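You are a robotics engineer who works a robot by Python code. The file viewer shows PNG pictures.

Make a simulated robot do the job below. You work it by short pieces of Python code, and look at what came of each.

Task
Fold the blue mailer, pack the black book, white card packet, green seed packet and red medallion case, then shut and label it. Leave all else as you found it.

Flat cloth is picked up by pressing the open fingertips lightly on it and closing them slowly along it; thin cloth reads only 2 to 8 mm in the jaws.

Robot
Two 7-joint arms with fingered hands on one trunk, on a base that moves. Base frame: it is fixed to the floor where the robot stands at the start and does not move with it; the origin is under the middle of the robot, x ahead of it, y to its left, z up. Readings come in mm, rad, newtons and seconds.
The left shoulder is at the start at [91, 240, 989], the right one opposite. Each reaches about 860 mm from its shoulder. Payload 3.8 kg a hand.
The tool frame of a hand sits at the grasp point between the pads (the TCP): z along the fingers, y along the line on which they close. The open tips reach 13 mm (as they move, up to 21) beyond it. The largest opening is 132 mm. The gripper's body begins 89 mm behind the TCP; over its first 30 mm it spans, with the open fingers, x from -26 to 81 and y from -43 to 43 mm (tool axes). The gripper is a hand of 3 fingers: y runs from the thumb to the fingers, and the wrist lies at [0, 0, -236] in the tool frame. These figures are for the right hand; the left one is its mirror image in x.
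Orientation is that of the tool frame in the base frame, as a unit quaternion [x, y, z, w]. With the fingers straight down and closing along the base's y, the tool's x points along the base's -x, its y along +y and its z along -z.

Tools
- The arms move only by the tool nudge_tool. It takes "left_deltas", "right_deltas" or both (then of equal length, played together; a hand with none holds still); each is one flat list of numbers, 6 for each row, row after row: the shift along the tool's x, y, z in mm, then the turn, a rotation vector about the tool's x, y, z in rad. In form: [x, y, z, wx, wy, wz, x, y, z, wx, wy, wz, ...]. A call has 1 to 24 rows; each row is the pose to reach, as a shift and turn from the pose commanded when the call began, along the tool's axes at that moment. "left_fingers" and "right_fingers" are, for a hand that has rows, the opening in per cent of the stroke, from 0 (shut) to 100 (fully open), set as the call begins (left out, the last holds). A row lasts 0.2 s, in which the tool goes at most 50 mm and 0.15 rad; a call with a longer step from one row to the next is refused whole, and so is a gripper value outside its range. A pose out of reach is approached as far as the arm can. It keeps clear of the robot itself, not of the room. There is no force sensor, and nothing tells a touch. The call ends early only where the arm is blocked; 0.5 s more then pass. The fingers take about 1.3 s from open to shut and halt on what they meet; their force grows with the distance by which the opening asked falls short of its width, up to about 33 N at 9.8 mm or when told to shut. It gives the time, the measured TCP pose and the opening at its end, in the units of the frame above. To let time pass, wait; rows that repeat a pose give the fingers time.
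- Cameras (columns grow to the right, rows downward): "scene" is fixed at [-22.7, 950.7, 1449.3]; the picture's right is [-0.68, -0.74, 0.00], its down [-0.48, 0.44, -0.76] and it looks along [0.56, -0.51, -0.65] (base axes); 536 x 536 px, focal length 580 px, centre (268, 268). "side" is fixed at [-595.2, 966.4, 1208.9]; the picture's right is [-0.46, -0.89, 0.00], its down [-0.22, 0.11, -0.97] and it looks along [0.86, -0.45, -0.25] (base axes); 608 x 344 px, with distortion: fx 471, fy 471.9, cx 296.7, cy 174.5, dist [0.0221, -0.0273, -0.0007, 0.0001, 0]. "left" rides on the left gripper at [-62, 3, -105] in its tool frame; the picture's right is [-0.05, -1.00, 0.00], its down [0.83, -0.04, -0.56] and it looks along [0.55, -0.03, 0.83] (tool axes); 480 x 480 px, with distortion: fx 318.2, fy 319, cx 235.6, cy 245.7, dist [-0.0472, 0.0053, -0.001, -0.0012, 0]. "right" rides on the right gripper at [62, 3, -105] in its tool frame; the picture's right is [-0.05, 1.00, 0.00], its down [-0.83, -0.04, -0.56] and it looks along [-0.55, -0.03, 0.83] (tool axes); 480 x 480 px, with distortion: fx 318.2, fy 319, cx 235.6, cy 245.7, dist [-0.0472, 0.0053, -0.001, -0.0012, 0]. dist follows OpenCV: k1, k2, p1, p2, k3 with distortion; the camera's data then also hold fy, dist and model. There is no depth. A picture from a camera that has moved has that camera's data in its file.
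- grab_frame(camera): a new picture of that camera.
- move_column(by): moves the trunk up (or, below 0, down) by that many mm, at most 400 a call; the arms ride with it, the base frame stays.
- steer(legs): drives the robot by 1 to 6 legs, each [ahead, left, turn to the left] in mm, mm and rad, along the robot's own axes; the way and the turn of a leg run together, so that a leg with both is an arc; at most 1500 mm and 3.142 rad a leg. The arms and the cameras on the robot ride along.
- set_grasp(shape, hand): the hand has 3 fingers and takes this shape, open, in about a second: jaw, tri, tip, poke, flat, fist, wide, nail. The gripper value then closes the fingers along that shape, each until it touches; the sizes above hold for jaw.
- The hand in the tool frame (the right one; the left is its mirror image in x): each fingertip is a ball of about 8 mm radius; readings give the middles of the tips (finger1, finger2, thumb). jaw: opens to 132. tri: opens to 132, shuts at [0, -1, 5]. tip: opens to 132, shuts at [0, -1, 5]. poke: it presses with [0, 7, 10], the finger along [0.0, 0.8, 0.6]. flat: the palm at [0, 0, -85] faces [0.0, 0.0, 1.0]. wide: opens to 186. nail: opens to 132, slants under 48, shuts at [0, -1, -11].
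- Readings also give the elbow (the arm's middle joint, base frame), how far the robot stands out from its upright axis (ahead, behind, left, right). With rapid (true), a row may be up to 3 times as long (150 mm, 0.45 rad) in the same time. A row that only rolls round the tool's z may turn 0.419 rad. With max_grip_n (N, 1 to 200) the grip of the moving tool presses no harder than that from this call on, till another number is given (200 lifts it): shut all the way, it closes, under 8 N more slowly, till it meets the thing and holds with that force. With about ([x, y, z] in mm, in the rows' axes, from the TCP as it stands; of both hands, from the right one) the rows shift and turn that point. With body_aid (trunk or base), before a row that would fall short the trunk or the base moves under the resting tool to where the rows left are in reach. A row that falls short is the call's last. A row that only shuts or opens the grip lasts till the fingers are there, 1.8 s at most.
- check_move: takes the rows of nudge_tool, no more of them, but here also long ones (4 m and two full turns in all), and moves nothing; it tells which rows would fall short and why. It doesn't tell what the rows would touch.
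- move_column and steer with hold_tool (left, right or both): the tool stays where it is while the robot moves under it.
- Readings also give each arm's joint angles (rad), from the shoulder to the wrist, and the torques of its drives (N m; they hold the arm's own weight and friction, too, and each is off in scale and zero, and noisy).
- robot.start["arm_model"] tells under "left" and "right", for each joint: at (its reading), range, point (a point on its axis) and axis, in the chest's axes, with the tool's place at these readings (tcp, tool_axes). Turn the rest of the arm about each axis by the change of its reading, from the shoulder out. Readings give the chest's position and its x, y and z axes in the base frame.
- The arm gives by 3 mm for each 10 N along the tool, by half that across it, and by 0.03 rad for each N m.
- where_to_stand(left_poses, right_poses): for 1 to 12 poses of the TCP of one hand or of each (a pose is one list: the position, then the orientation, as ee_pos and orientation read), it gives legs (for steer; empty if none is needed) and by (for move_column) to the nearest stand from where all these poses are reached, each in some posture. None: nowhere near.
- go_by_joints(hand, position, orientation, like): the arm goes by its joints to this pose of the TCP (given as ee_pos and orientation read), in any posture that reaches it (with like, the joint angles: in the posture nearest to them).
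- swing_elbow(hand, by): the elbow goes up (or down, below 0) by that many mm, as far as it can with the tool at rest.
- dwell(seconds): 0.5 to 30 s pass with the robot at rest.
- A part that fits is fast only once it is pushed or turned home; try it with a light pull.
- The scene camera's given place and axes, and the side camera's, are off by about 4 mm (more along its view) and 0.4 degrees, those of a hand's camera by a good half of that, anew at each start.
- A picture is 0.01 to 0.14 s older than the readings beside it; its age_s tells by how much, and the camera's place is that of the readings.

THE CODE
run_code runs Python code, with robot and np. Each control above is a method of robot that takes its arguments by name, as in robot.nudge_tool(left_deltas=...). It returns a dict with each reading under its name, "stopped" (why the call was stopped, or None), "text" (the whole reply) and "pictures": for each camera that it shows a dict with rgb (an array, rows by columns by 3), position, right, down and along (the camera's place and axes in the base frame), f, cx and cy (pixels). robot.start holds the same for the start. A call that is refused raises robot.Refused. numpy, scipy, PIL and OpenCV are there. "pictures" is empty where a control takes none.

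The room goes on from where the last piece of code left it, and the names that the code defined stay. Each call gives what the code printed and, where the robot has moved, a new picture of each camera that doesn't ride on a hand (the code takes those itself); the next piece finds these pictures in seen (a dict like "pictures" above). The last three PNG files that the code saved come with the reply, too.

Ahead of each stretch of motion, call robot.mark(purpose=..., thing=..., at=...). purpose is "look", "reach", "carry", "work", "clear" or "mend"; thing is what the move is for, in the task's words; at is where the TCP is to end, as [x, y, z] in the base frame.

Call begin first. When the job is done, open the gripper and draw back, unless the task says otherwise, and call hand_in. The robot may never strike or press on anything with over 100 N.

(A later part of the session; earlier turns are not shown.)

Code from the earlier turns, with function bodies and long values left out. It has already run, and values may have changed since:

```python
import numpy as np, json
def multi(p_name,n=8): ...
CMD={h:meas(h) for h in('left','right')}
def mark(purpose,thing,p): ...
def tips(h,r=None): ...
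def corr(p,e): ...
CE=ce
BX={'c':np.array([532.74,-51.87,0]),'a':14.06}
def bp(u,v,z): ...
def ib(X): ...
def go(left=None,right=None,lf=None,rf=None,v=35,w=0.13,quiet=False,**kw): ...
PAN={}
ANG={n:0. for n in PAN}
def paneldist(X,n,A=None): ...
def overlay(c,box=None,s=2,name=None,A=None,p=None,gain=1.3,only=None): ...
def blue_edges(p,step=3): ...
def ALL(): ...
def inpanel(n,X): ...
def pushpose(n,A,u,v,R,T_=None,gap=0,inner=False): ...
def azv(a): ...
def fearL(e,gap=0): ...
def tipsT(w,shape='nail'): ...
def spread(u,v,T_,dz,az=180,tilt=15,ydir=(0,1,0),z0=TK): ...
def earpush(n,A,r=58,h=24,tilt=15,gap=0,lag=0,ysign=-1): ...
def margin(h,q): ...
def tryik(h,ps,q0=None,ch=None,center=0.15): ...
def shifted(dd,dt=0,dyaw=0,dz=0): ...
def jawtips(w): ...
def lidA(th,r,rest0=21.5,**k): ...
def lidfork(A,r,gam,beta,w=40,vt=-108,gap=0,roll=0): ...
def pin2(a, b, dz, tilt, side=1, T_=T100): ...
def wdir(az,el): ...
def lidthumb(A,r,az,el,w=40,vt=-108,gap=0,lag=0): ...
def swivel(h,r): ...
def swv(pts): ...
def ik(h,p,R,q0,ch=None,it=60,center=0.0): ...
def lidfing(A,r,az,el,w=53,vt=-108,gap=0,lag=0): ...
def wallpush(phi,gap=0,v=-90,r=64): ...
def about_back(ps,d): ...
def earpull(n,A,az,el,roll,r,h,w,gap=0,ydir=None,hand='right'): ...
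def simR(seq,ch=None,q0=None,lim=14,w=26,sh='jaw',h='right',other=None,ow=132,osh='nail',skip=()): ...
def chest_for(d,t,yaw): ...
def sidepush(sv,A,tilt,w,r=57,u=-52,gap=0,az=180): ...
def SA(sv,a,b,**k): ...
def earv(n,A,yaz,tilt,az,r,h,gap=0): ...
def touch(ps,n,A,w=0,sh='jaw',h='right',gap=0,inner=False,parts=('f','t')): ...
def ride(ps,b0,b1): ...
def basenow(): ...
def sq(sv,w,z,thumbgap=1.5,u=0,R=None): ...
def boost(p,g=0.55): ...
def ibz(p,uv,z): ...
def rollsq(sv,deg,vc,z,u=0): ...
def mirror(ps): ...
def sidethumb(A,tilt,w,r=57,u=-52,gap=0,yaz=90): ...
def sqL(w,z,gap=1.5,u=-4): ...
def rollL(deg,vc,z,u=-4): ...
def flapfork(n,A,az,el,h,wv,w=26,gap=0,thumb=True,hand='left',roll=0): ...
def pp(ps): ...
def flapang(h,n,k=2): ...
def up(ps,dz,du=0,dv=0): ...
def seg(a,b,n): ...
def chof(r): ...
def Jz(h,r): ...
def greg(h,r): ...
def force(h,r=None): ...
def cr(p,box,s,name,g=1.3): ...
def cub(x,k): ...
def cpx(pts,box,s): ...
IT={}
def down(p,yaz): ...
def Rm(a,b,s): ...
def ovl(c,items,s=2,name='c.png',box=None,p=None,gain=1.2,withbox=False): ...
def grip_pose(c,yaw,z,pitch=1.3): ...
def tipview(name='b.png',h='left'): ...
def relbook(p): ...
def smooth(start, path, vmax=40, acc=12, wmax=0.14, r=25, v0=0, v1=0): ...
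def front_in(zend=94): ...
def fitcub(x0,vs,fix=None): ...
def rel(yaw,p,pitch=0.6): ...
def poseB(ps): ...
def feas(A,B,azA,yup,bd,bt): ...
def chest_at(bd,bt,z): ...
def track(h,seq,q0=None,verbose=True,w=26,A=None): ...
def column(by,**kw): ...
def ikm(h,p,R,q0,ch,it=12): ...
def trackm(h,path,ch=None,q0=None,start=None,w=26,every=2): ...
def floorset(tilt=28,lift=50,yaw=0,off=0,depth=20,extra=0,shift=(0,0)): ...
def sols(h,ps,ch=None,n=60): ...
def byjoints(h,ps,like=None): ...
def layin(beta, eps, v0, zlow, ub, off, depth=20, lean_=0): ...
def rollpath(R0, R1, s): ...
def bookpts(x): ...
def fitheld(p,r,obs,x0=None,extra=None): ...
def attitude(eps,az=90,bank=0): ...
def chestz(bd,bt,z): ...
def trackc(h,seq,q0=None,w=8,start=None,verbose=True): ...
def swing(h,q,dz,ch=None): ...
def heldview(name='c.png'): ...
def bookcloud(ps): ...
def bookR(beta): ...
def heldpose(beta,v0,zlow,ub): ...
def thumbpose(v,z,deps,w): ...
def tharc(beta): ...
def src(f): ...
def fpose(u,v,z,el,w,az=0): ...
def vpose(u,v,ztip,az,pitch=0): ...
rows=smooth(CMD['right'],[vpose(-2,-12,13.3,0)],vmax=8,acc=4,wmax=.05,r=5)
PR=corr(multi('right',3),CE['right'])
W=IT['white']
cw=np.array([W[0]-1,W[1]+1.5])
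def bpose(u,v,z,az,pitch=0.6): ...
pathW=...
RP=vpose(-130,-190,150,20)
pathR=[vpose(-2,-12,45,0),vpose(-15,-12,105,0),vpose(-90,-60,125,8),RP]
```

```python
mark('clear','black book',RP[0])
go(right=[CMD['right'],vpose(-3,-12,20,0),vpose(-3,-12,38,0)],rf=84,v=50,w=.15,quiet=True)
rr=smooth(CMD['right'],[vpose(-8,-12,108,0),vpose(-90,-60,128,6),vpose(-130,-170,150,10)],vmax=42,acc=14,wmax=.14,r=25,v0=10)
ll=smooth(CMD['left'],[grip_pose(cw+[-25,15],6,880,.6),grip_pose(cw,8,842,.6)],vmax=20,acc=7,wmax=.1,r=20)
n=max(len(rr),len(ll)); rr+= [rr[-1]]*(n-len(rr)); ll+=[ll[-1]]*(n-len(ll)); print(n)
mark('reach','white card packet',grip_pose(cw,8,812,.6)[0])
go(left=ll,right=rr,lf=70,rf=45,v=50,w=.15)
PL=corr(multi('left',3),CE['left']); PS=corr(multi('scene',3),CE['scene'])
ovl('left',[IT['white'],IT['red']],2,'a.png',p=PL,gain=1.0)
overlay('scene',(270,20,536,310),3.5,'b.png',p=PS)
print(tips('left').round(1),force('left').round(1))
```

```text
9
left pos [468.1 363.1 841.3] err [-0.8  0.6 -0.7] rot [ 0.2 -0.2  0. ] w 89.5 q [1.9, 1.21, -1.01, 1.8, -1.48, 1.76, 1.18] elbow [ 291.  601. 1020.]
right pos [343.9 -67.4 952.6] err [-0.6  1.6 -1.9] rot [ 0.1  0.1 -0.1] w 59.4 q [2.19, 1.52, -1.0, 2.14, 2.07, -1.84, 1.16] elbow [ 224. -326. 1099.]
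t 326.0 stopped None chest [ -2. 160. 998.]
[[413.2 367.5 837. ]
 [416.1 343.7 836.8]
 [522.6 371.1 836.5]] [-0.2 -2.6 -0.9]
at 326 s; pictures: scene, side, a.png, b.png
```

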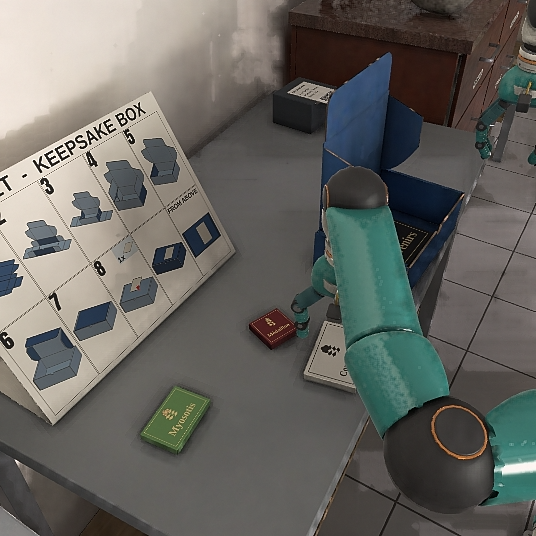

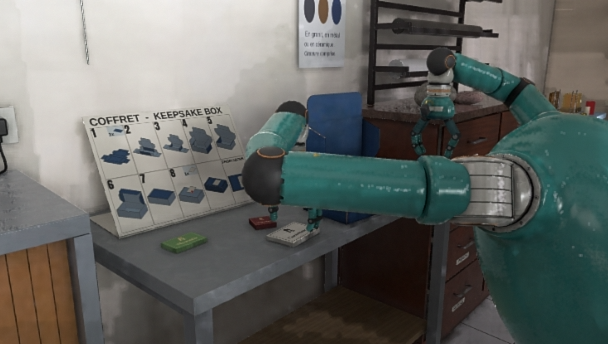

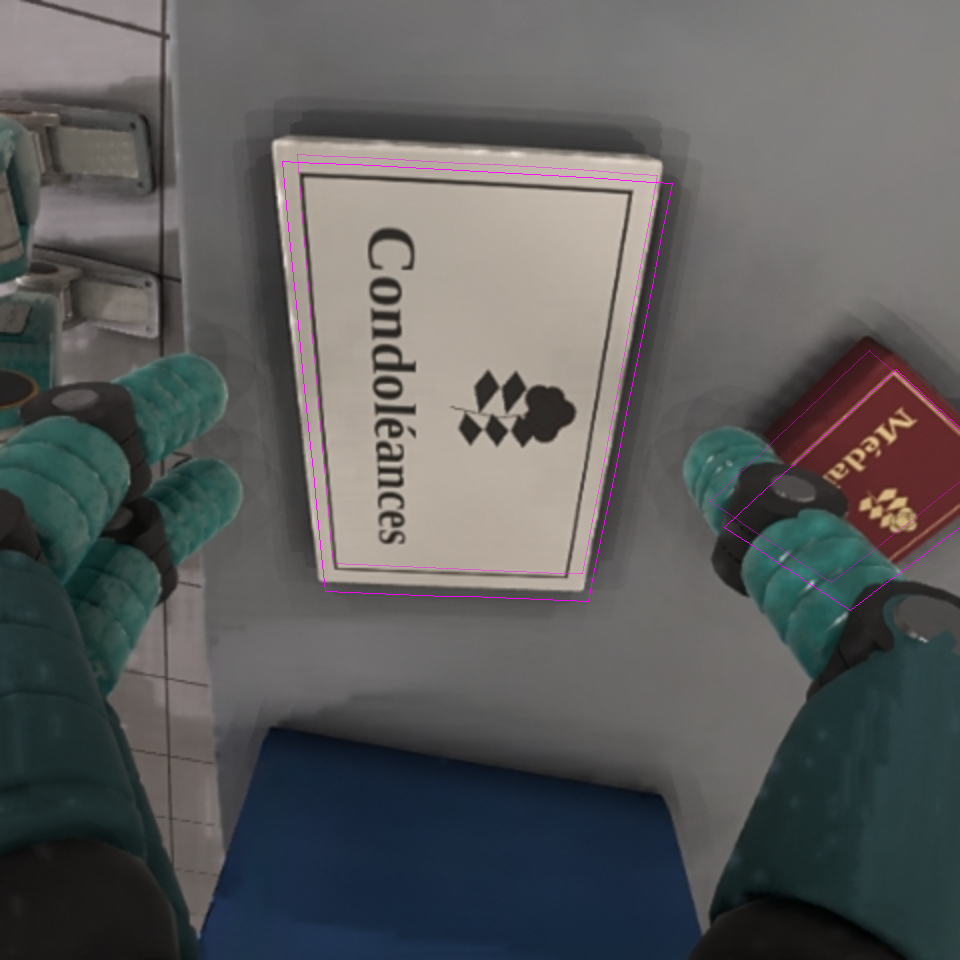

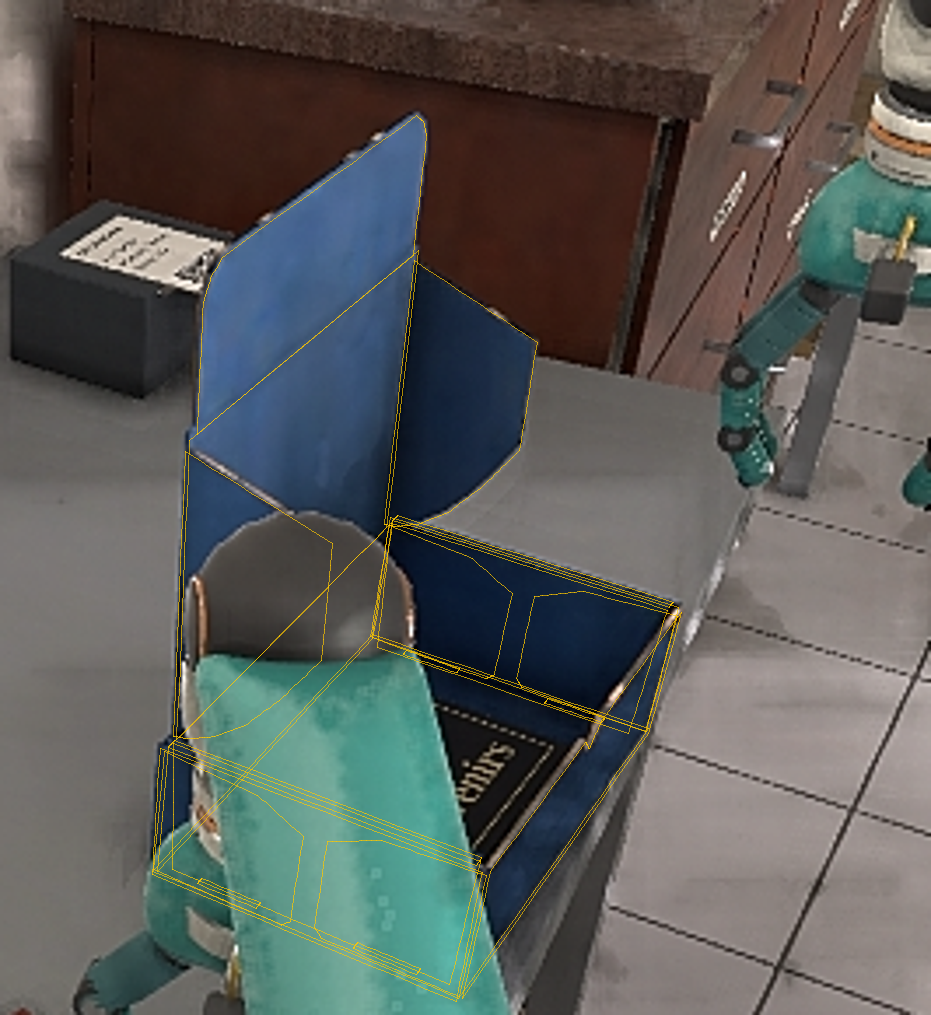

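```python
cw=np.array([467.9,364.5])
go(left=[grip_pose(cw,8,831,.6),grip_pose(cw,8,819,.6),grip_pose(cw,8,813,.6)],v=50,w=.15)
print(tips('left').round(1),force('left').round(1))
```

```text
left pos [469.9 365.9 814. ] err [2.  1.4 1. ] rot [ 0.2 -0.2 -0.1] w 89.5 q [1.85, 1.21, -1.03, 1.81, -1.52, 1.71, 1.16] elbow [ 292.  602. 1006.]
right pos [343.5 -67.7 952.7] err [-1.   1.2 -1.8] rot [ 0.1  0.1 -0.2] w 59.4 q [2.19, 1.52, -1.0, 2.14, 2.07, -1.84, 1.16] elbow [ 224. -326. 1099.]
t 326.9 stopped None chest [ -2. 160. 998.]
[[415.  370.6 809.7]
 [417.9 346.7 809.5]
 [524.4 373.8 809.2]] [-0.5 -1.1  3.8]
at 327 s; pictures: scene, side
```

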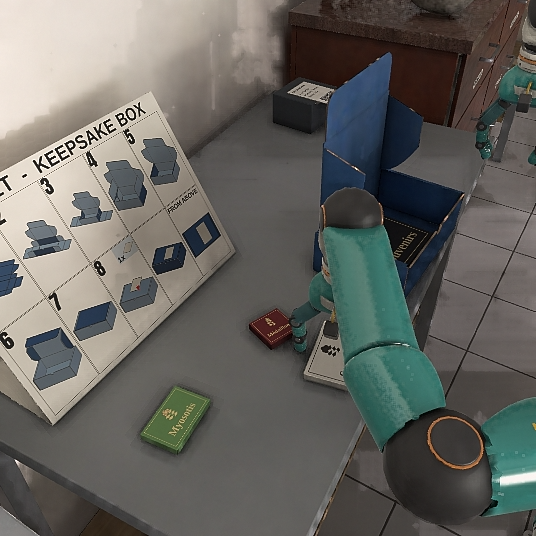

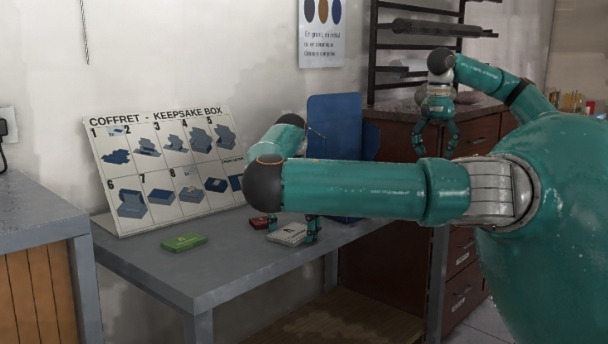

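```python
go(left=[CMD['left']]*3,lf=0,v=50,w=.15,max_grip_n=8)
print(tips('left').round(1),force('left').round(1))
PL=tipview('b.png','left'); cr(PL,(0,0,480,480),2,'a.png',1.0)
```

```text
left pos [469.8 365.6 814. ] err [1.9 1.1 1. ] rot [ 0.  -0.2 -0.1] w 73.7 q [1.85, 1.21, -1.03, 1.81, -1.52, 1.71, 1.16] elbow [ 292.  602. 1006.]
right pos [343.6 -67.8 952.6] err [-0.9  1.2 -1.9] rot [ 0.1  0.1 -0.2] w 59.4 q [2.19, 1.52, -1.0, 2.14, 2.07, -1.84, 1.16] elbow [ 224. -326. 1099.]
t 328.0 stopped None chest [ -2. 160. 998.]
[[425.9 371.9 809.6]
 [428.9 347.8 809.4]
 [517.4 372.7 809.8]] [-1.3 -1.8  4.5]
at 328 s; pictures: scene, side, b.png, a.png
```

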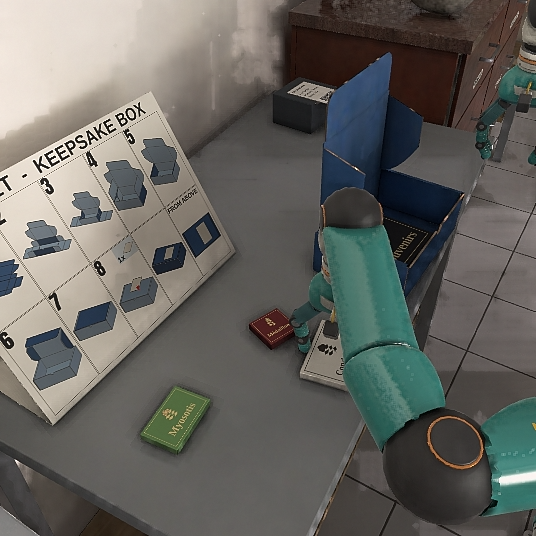

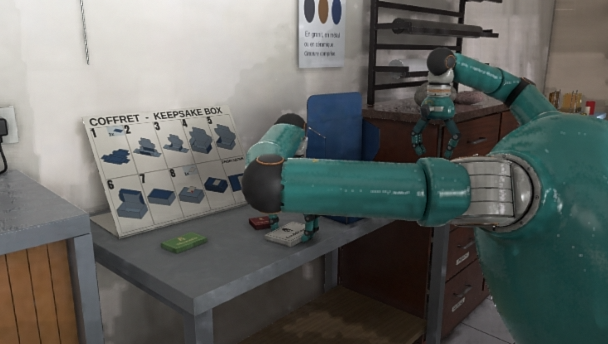

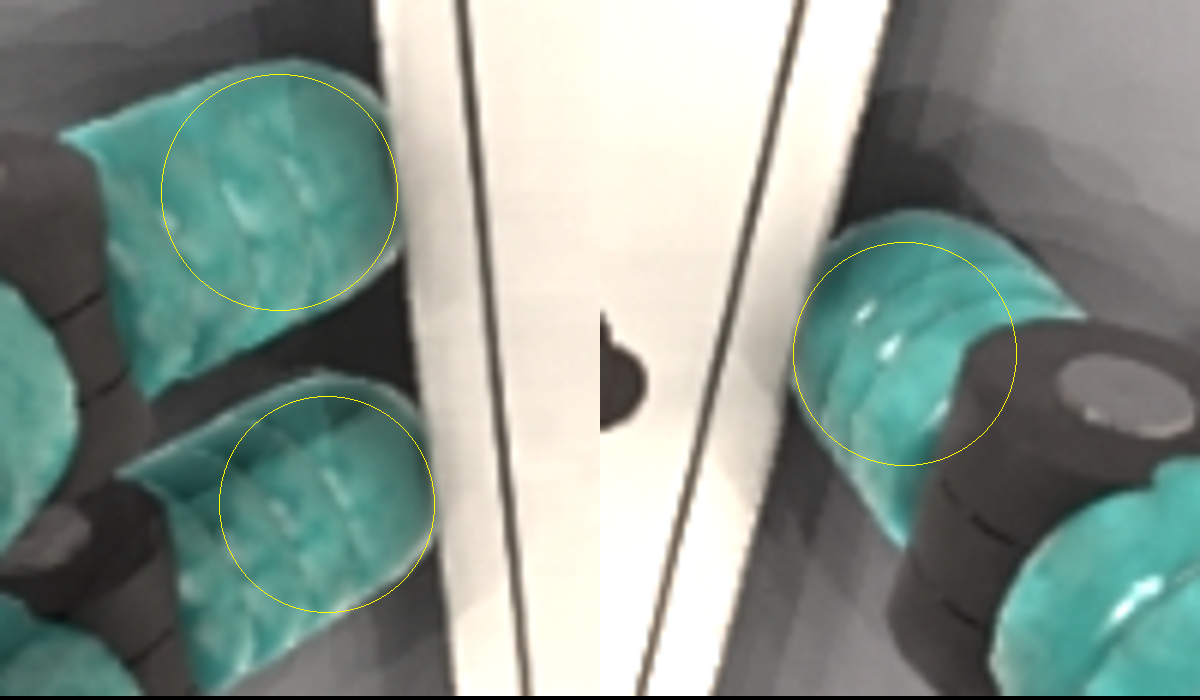

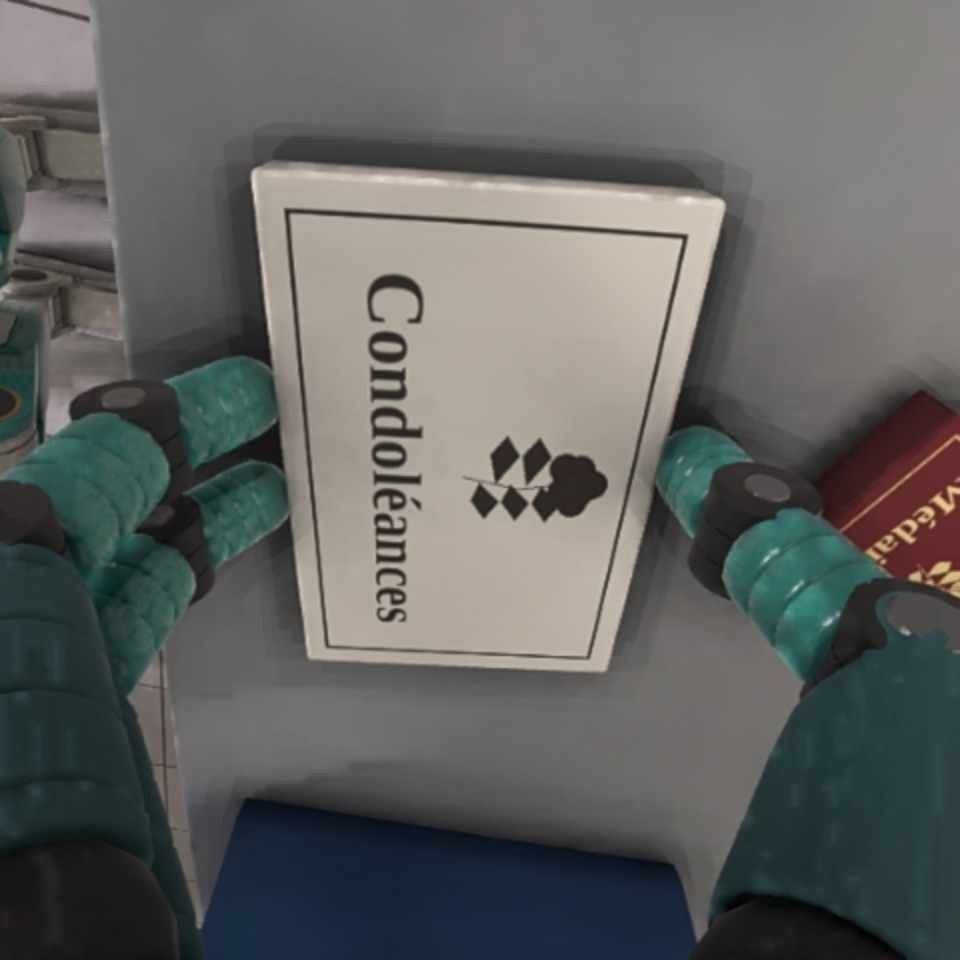

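```python
def slow(start,path,vl=12,vz=6.5,w=.07,acc=3,r=25):
    k=np.array([1,1,vl/vz]); f=lambda p:(p[0]*k,p[1])
    return [(p/k,R) for p,R in smooth(f(start),[f(p) for p in path],vmax=vl,acc=acc,wmax=w,r=r)]
mark('carry','white card packet',bpose(4,5,27,270)[0])
rows=slow(CMD['left'],[grip_pose(cw,8,826,.6),grip_pose(cw+[2,-35],35,872,.6),bpose(-42,205,105,252),bpose(-44,180,106,264)])
print(len(rows),np.abs(np.diff([x[0] for x in rows],axis=0)).max(0).round(1))
for x in rows[-8:]: 
    C=np.array([[a*54.3,b*37.3,13] for a in(-1,1) for b in(-1,1)])@x[1].T+x[0]; print(np.array([ib(c) for c in C]).min(0).round())
go(left=rows,v=50,w=.15)
print(tips('left').round(1),force('left').round(1))
PL=tipview('b.png','left'); cr(PL,(0,0,480,480),2,'a.png',1.0)
```

```text
24 [1.1 6.7 6. ]
[-109.  157.   82.]
[-107.  155.   85.]
[-106.  152.   88.]
[-105.  148.   90.]
[-104.  144.   92.]
[-103.  141.   92.]
[-102.  138.   93.]
[-102.  137.   93.]
left pos [464.8 269.5 903.7] err [-0.6 -1.1 -2.3] rot [ 0.3 -0.   0. ] w 70.6 q [2.22, 1.03, -1.19, 1.68, -1.34, 1.76, 2.55] elbow [ 333.  528. 1075.]
right pos [343.9 -67.7 952.5] err [-0.6  1.3 -2. ] rot [ 0.1  0.1 -0.1] w 59.4 q [2.2, 1.52, -1.0, 2.13, 2.07, -1.84, 1.16] elbow [ 222. -326. 1095.]
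t 333.2 stopped None chest [ -1. 160. 996.]
[[445.4 232.  899. ]
 [467.3 226.7 898.4]
 [474.3 315.6 899.7]] [-0.1 -1.2 -1.6]
at 333 s; pictures: scene, side, b.png, a.png
```

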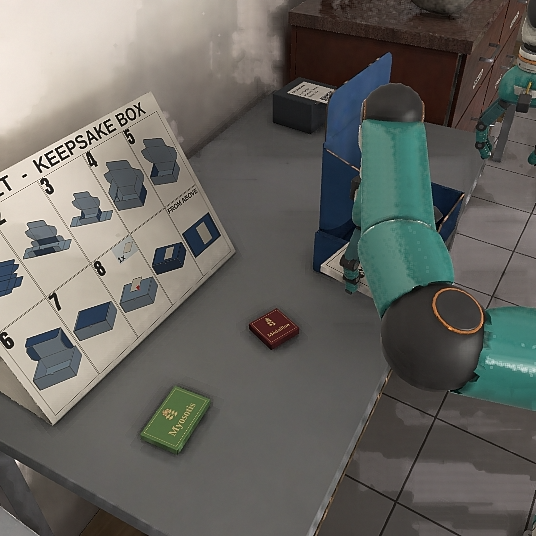

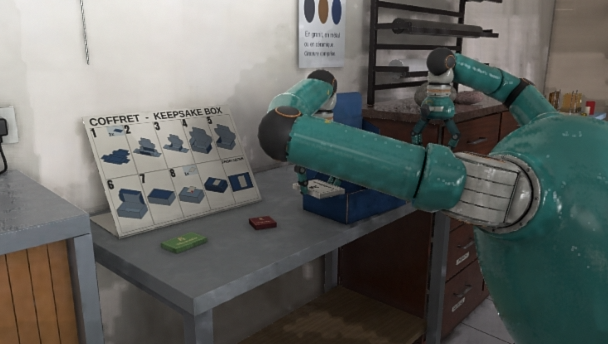

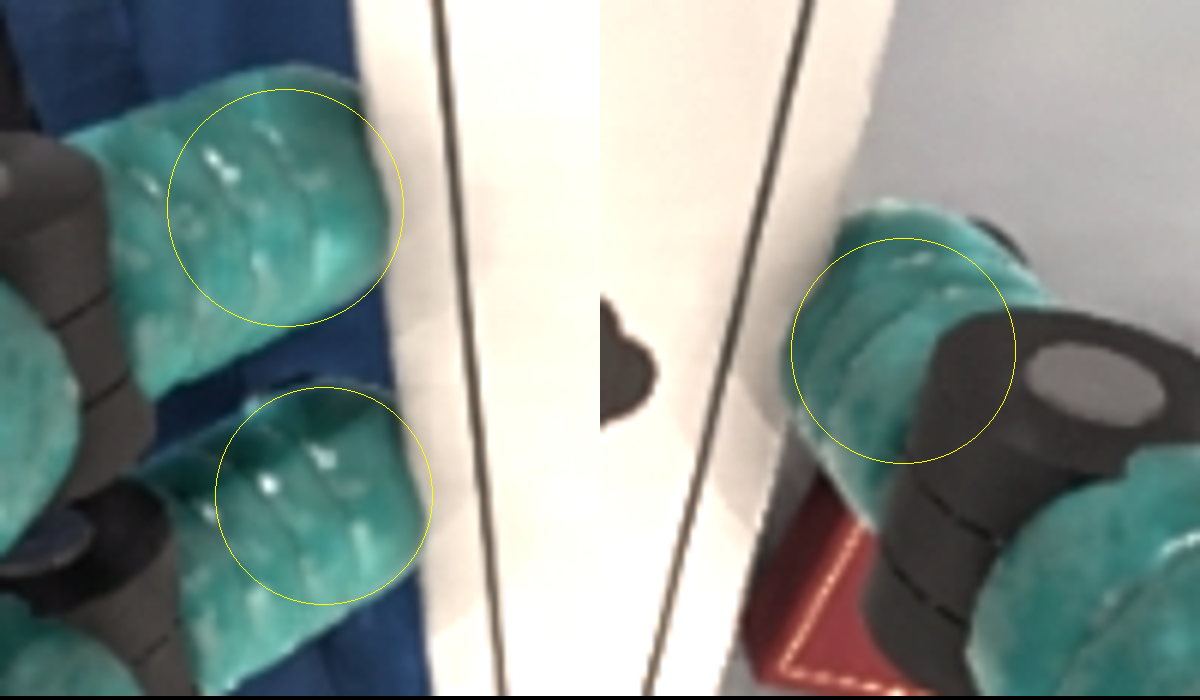

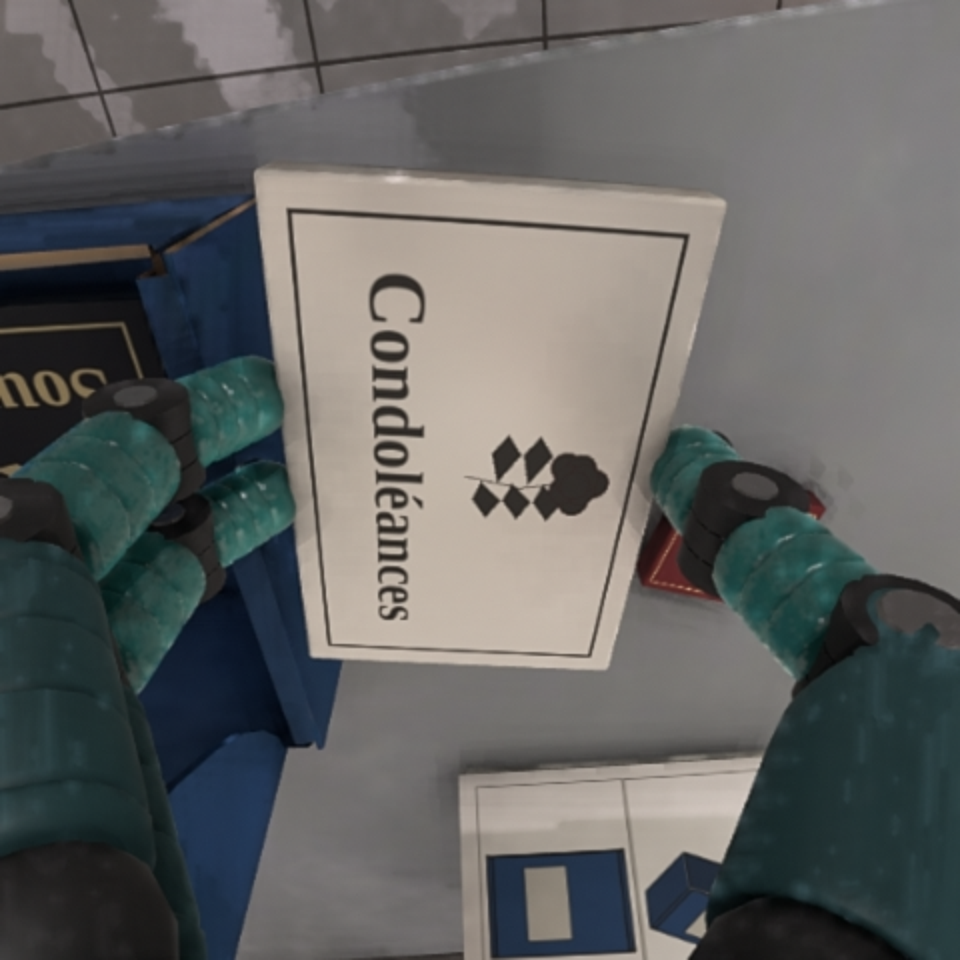

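```python
rows=slow(CMD['left'],[bpose(-44,60,106,269),bpose(-5,12,102,269),bpose(3,5,80,269),bpose(3,5,32,269)],r=20)
print(len(rows),np.abs(np.diff([x[0] for x in rows],axis=0)).max(0).round(1))
worst=[]
for x in rows:
    C=np.array([[a*54.3,b*37.3,13] for a in np.linspace(-1,1,9) for b in np.linspace(-1,1,5)])@x[1].T+x[0]
    worst.append(min((paneldist(C,k,ANG).min(),k) for k in PAN))
print(min(worst))
simR([(x,ANG,72) for x in rows[::4]+[rows[-1]]],lim=16,h='left',ow=60,osh='jaw')
```

```text
30 [ 6.3 11.5  6.3]
(np.float64(12.452632326081355), 'spineL')
0 ok m0.43 j1 q7 2.5 elb [ 307.  524. 1146.] cab 643 ['f2-sideL 16', 'f2-spineL 15']
1 ok m0.44 j1 q7 2.6 elb [ 320.  496. 1145.] cab 606 []
2 ok m0.34 j7 q7 2.7 elb [ 332.  458. 1142.] cab 560 []
3 ok m0.31 j7 q7 2.7 elb [ 341.  416. 1138.] cab 516 []
4 ok m0.37 j7 q7 2.6 elb [ 346.  372. 1125.] cab 480 []
5 ok m0.39 j7 q7 2.6 elb [ 350.  357. 1111.] cab 468 []
6 ok m0.38 j7 q7 2.6 elb [ 354.  358. 1099.] cab 467 []
7 ok m0.37 j7 q7 2.6 elb [ 357.  359. 1089.] cab 467 []
8 ok m0.37 j7 q7 2.6 elb [ 357.  359. 1088.] cab 467 []
at 333 s; pictures: none, as the robot has not moved
```

```python
go(left=rows,v=50,w=.15)
print([ib(x).round(1) for x in tips('left')],force('left').round(1))
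PL=corr(multi('left',3),CE['left']); overlay('left',(0,0,480,480),2,'a.png',p=PL,gain=1.2)
```

```text
left pos [496.2  90.  829.5] err [ 1.7 -1.7 -2.5] rot [ 0.  -0.1 -0.2] w 70.6 q [2.24, 0.48, -1.31, 1.21, -1.47, 1.63, 2.67] elbow [ 365.  364. 1045.]
right pos [343.9 -67.7 952.5] err [-0.6  1.3 -2. ] rot [ 0.1  0.1 -0.2] w 59.4 q [2.2, 1.52, -1.0, 2.13, 2.07, -1.84, 1.16] elbow [ 222. -326. 1095.]
t 340.2 stopped None chest [ -1. 160. 996.]
[array([ -7.4, -36.9,  25. ]), array([ 15.1, -38.1,  24.4]), array([ 5.6, 50.5, 25.3])] [-1.1 -0.3 -0.5]
at 340 s; pictures: scene, side, a.png
```

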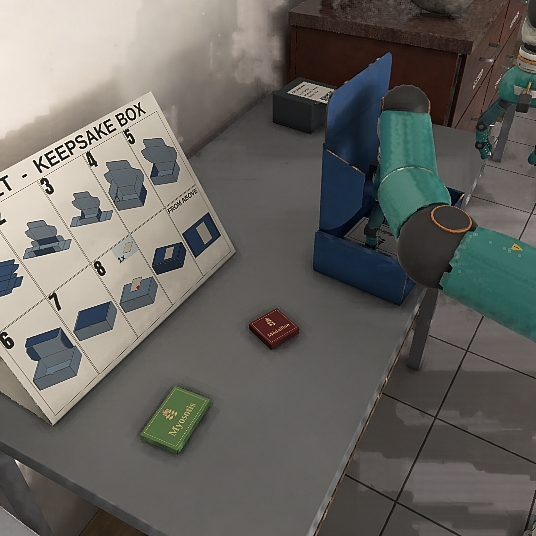

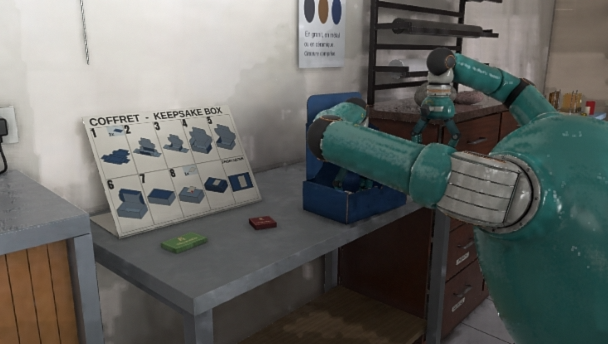

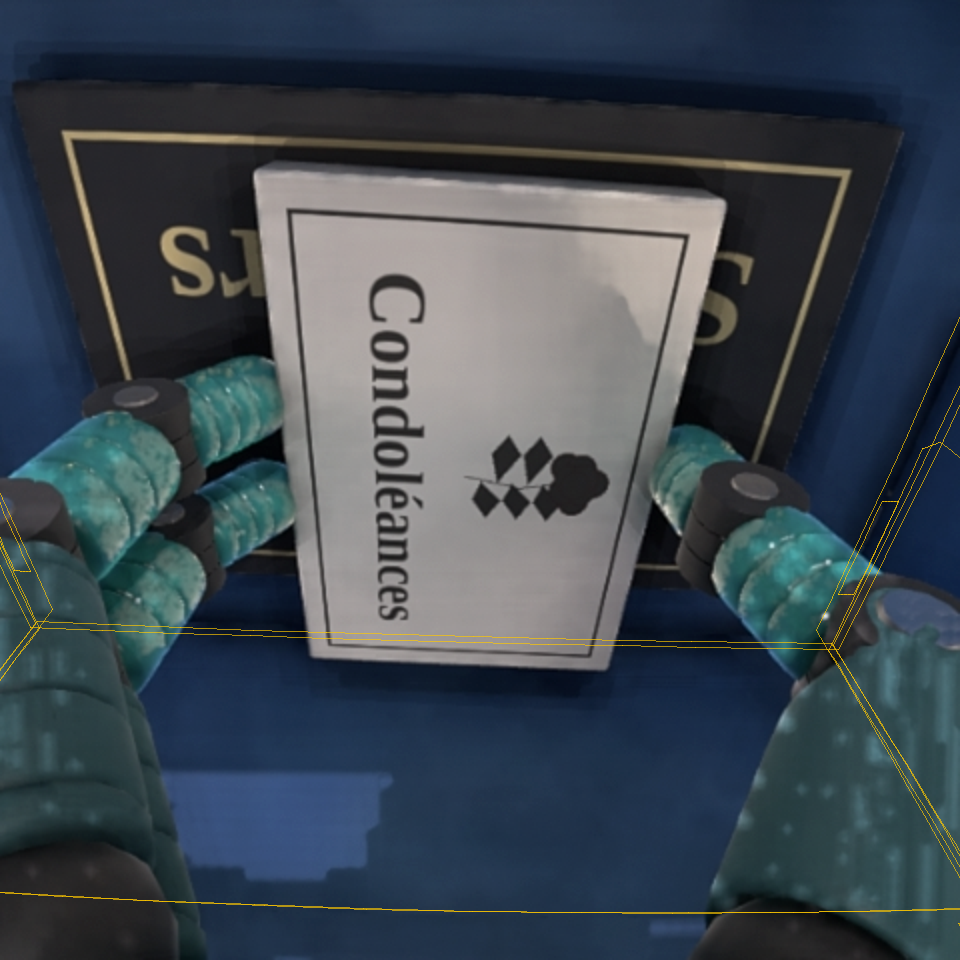

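```python
go(left=[bpose(3,5,30,269)],v=50,w=.15,quiet=True)
print([ib(x).round(1) for x in tips('left')],force('left').round(1))
G=IT['green']; cg=np.array([G[0]-2,G[1]+3.3])
pathG=[bpose(3,5,45,269),bpose(-8,8,105,269),bpose(-48,70,116,262),bpose(-48,200,116,240),grip_pose([540,450],25,895,.6),grip_pose(cg,3.1,865,.6),grip_pose(cg,3.1,840,.6)]
simR([(x,ANG,w_) for x,w_ in zip(pathG,(88,88,88,70,70,70,70))]+[(grip_pose(cg,3.1,813,.6),ANG,70)],lim=20,h='left',ow=60,osh='jaw')
trackm('left',pathG,every=99);
```

```text
[array([ -8.7, -35.2,  24.8]), array([ 13.8, -36.4,  24.2]), array([ 4.5, 52.3, 25.1])] [-1.  -0.8  1.2]
0 ok m0.37 j7 q7 2.6 elb [ 355.  358. 1094.] cab 465 []
1 ok m0.37 j7 q7 2.6 elb [ 345.  363. 1126.] cab 469 []
2 ok m0.41 j7 q7 2.6 elb [ 334.  439. 1145.] cab 536 []
3 ok m0.40 j1 q7 2.0 elb [ 295.  539. 1151.] cab 674 []
4 ok m0.46 j6 q7 1.0 elb [ 275.  585. 1128.] cab 850 []
5 ok m0.39 j6 q7 0.1 elb [ 318.  551. 1080.] cab 897 []
6 ok m0.43 j6 q7 0.1 elb [ 317.  557. 1068.] cab 897 []
7 ok m0.48 j6 q7 0.1 elb [ 317.  562. 1056.] cab 897 ['t2-table -0']
[494.  92. 845.] ok m0.33 j7 [2.3, 0.5, -1.3, 1.2, -1.4, 1.6, 2.7] elb [ 365.  362. 1052.] tab 32
[484.  96. 905.] ok m0.30 j6 [2.4, 0.5, -1.3, 1.2, -1.3, 1.7, 2.7] elb [ 357.  364. 1091.] tab 92
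[450. 162. 916.] ok m0.29 j6 [2.4, 0.8, -1.3, 1.5, -1.3, 1.7, 2.7] elb [ 352.  441. 1098.] tab 103
[463. 291. 916.] ok m0.22 j6 [2.2, 1.1, -1.2, 1.7, -1.3, 1.8, 2.1] elb [ 321.  545. 1080.] tab 103
[540. 450. 895.] ok m0.21 j6 [2.1, 1.3, -1.2, 1.4, -1.4, 1.8, 1.1] elb [ 291.  597. 1062.] tab 82
[614. 563. 865.] ok m0.24 j6 [2.1, 1.1, -1.2, 0.7, -1.6, 1.8, 0.1] elb [ 322.  556. 1047.] tab 52
[614. 563. 840.] ok m0.27 j6 [2.0, 1.1, -1.2, 0.7, -1.6, 1.7, 0.2] elb [ 320.  563. 1032.] tab 27
at 341 s; pictures: scene, side
```

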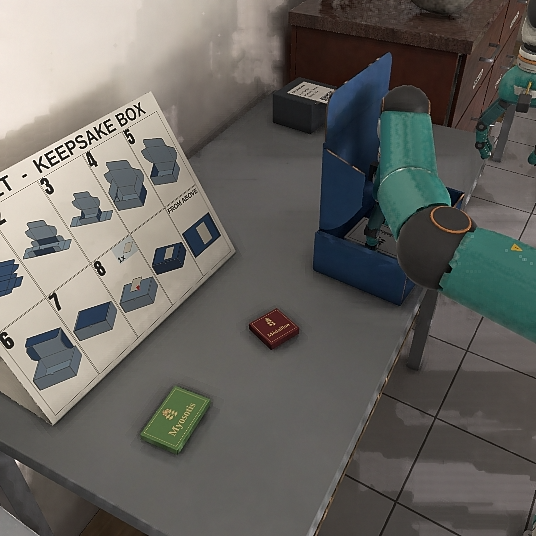

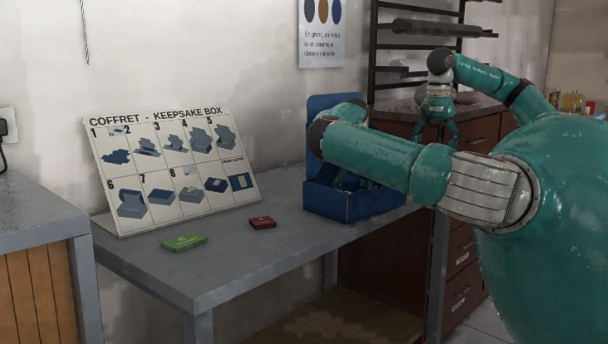

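```python
mark('clear','white card packet',bpose(-8,8,105,269)[0])
go(left=[CMD['left'],CMD['left'],bpose(3,5,38,269),bpose(3,5,58,269)],lf=66,v=50,w=.15,quiet=True)
PLw=corr(multi('left',2),CE['left']); overlay('left',(0,0,480,480),2,'c.png',p=PLw,gain=1.2)
mark('reach','green seed packet',grip_pose(cg,3.1,813,.6)[0])
rows=smooth(CMD['left'],pathG[1:],vmax=46,acc=14,wmax=.145,r=30,v0=8); print(len(rows))
go(left=rows,lf=54,v=50,w=.15)
PL=corr(multi('left',3),CE['left'])
ovl('left',[IT['green']],2,'a.png',p=PL,gain=1.0)
print(tips('left').round(1),force('left').round(1))
```

```text
15
left pos [613.3 562.9 838.5] err [-0.5 -0.6 -1.5] rot [-0.1 -0.2  0. ] w 70.8 q [2.04, 1.11, -1.21, 0.74, -1.58, 1.72, 0.15] elbow [ 320.  563. 1034.]
right pos [343.8 -67.6 952.5] err [-0.6  1.4 -2. ] rot [ 0.1  0.1 -0.1] w 59.4 q [2.2, 1.52, -1.0, 2.13, 2.07, -1.84, 1.16] elbow [ 226. -328. 1094.]
t 346.0 stopped None chest [ -1. 160. 996.]
[[568.1 572.8 833.7]
 [571.1 549.2 834.1]
 [657.7 566.  834.1]] [-0.3 -1.1 -0.6]
at 346 s; pictures: scene, side, c.png, a.png
```

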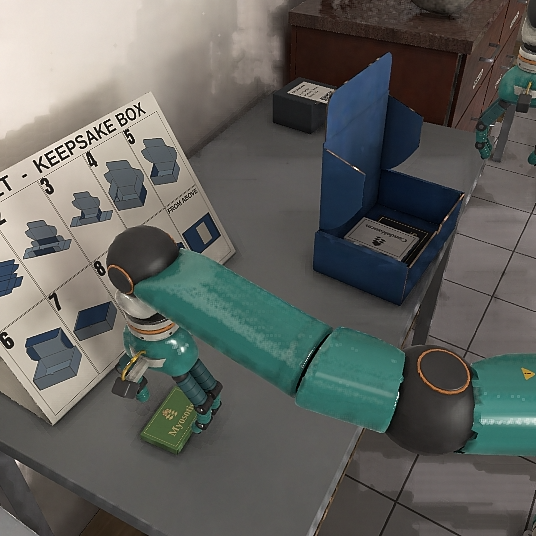

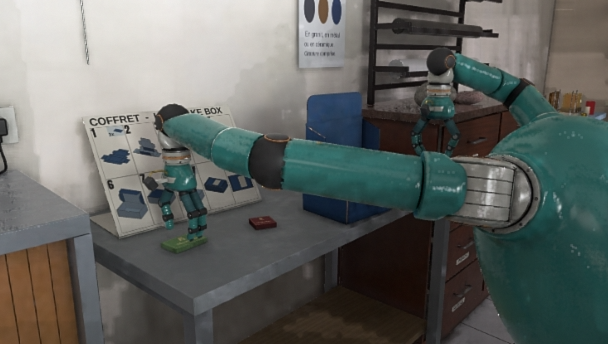

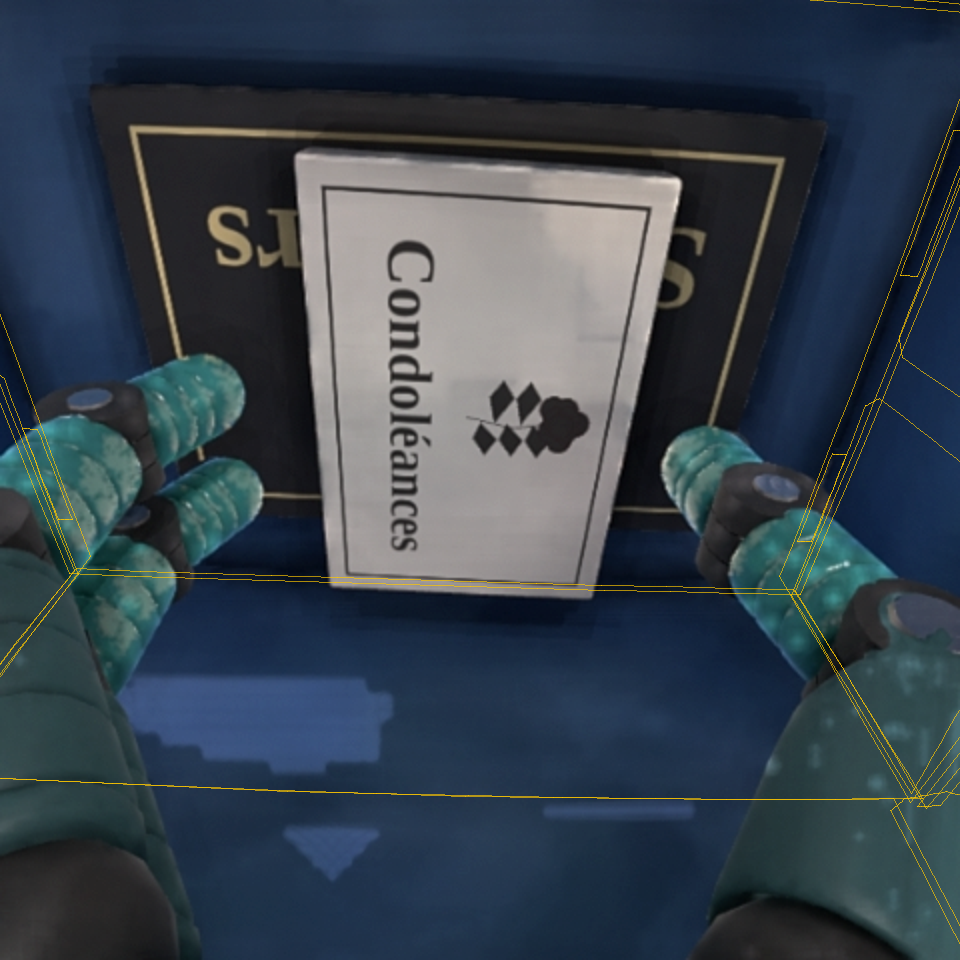

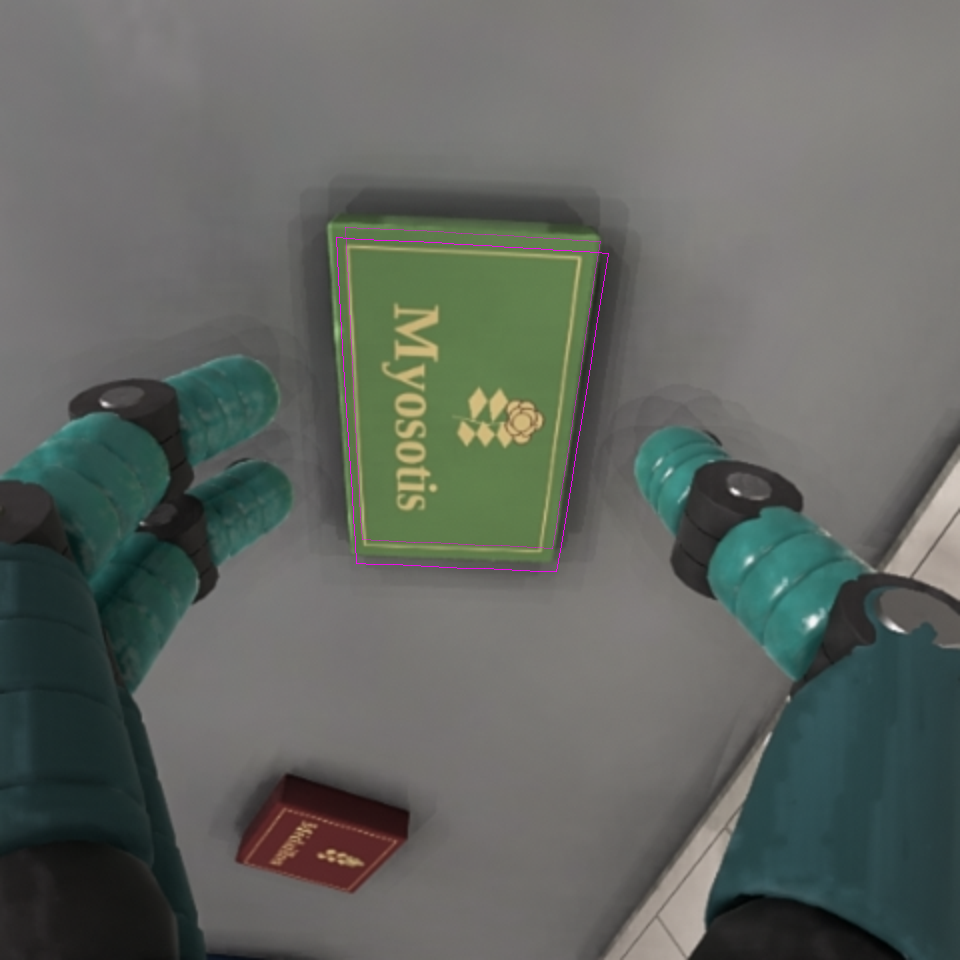

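```python
cg=np.array([613.3,563.5])
go(left=[grip_pose(cg,3.1,829,.6),grip_pose(cg,3.1,818,.6),grip_pose(cg,3.1,812.7,.6)],v=50,w=.15)
print(tips('left').round(1),force('left').round(1))
if tips('left')[:,2].max()<809.8:
    go(left=[CMD['left']]*3,lf=0,v=50,w=.15,max_grip_n=8)
    print(tips('left').round(1),force('left').round(1))
PL=tipview('b.png','left'); cr(PL,(0,0,480,480),2,'a.png',1.0)
```

```text
left pos [615.1 563.3 813.8] err [ 1.8 -0.2  1.1] rot [-0.1 -0.   0.2] w 70.9 q [2.0, 1.1, -1.21, 0.75, -1.57, 1.68, 0.16] elbow [ 319.  564. 1022.]
right pos [343.6 -67.7 952.6] err [-0.9  1.3 -1.9] rot [ 0.1  0.1 -0.2] w 59.4 q [2.2, 1.52, -1.0, 2.13, 2.07, -1.84, 1.16] elbow [ 226. -328. 1094.]
t 347.0 stopped None chest [ -2. 160. 996.]
[[569.9 573.1 809.1]
 [573.  549.5 809.5]
 [659.5 566.5 809.2]] [0.2 0.  3.8]
left pos [614.2 563.1 814.5] err [ 0.9 -0.4  1.8] rot [-0.1 -0.3  0. ] w 52.4 q [2.0, 1.11, -1.21, 0.76, -1.57, 1.67, 0.16] elbow [ 320.  567. 1022.]
right pos [344.7 -68.4 953.5] err [ 0.2  0.5 -1. ] rot [ 0.1  0.1 -0.2] w 59.4 q [2.2, 1.52, -1.0, 2.13, 2.07, -1.84, 1.16] elbow [ 226. -328. 1094.]
t 348.1 stopped None chest [ -2. 160. 996.]
[[580.1 573.1 810.5]
 [580.7 549.7 809.8]
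 [648.3 565.7 810. ]] [ 0.  -1.4  4.6]
at 348 s; pictures: scene, side, b.png, a.png
```

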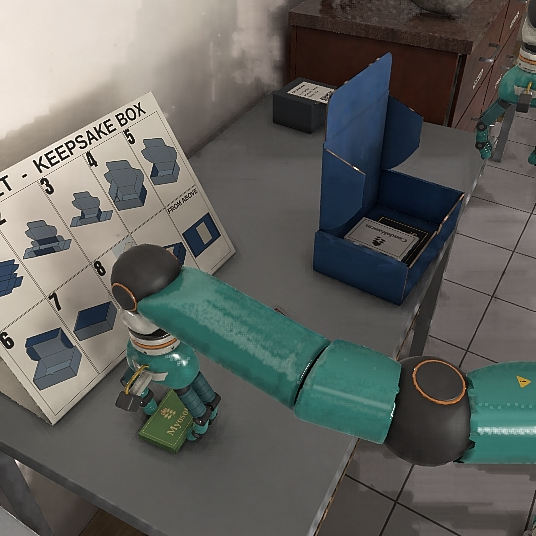

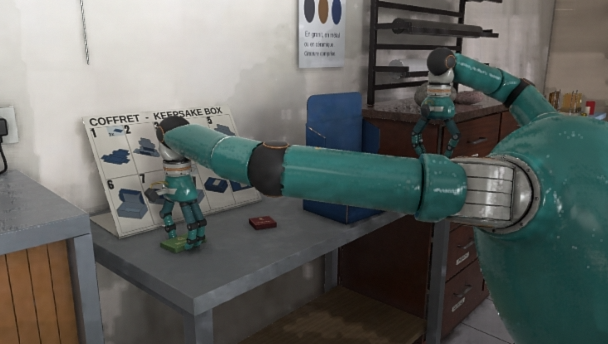

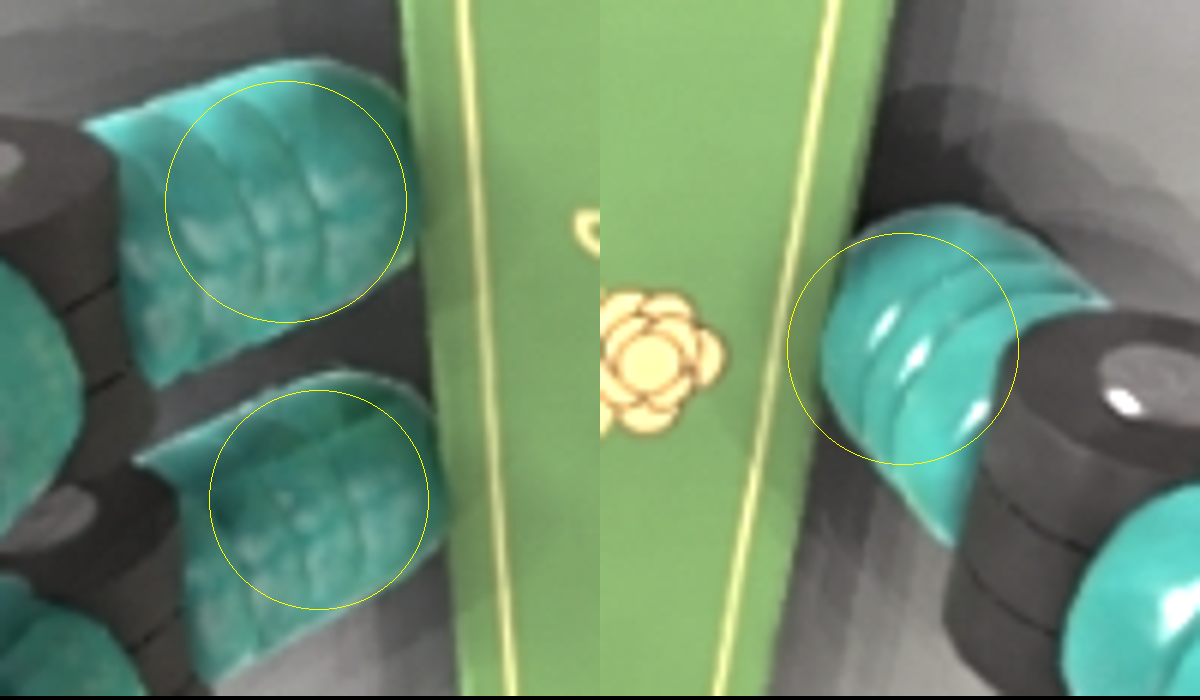

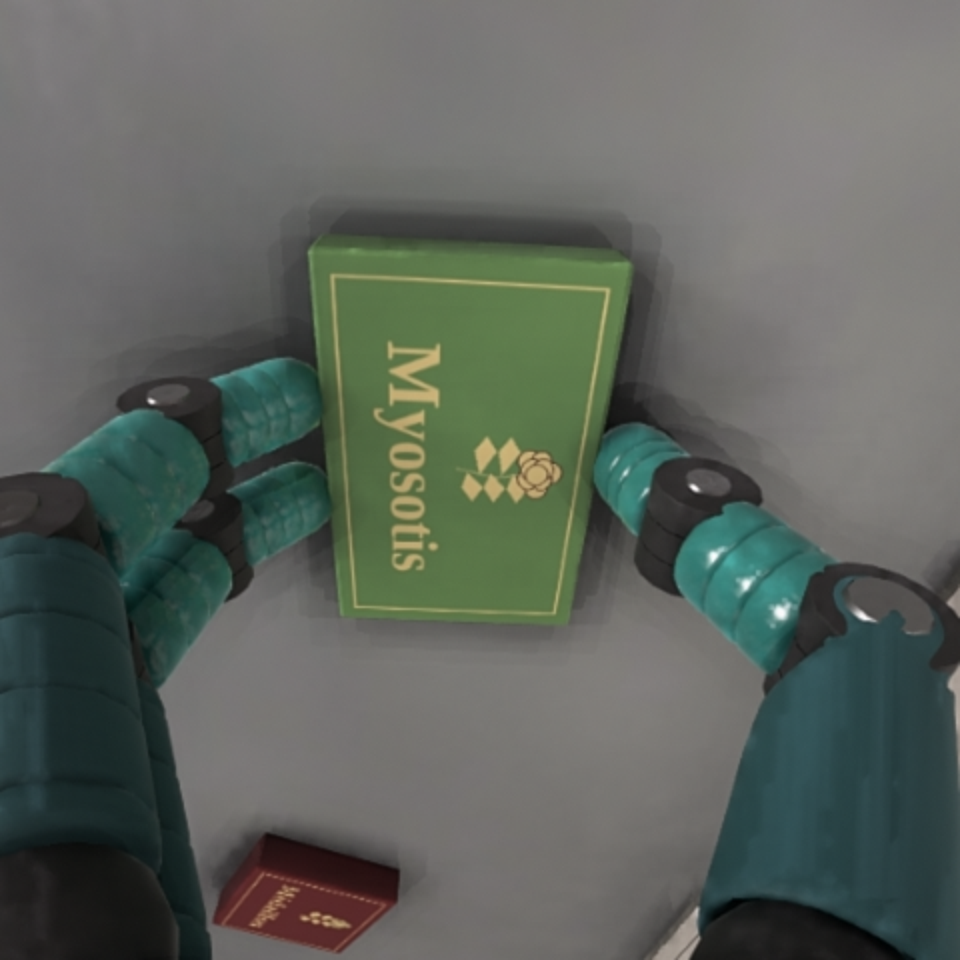

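```python
mark('carry','green seed packet',bpose(3,5,40,269)[0])
rows=slow(CMD['left'],[grip_pose(cg,3.1,826,.6),grip_pose([575,500],16,842,.6)],r=18)
print(len(rows))
go(left=rows,v=50,w=.15)
print(tips('left').round(1),force('left').round(1))
PL=tipview('b.png','left'); cr(PL,(0,0,480,480),2,'a.png',1.0)
```

```text
12
left pos [575.1 499.9 840.7] err [ 0.1 -0.1 -1.3] rot [-0.1 -0.2 -0.1] w 51.3 q [1.99, 1.23, -1.17, 1.19, -1.52, 1.72, 0.71] elbow [ 296.  597. 1033.]
right pos [345.  -68.2 953.5] err [ 0.5  0.8 -1. ] rot [ 0.1  0.1 -0.2] w 59.4 q [2.2, 1.52, -1.0, 2.13, 2.07, -1.84, 1.16] elbow [ 226. -328. 1094.]
t 351.0 stopped None chest [ -1. 160. 996.]
[[539.6 502.1 836.7]
 [546.2 479.5 836.3]
 [608.3 508.9 836.5]] [-0.6 -0.7  0.6]
at 351 s; pictures: scene, side, b.png, a.png
```

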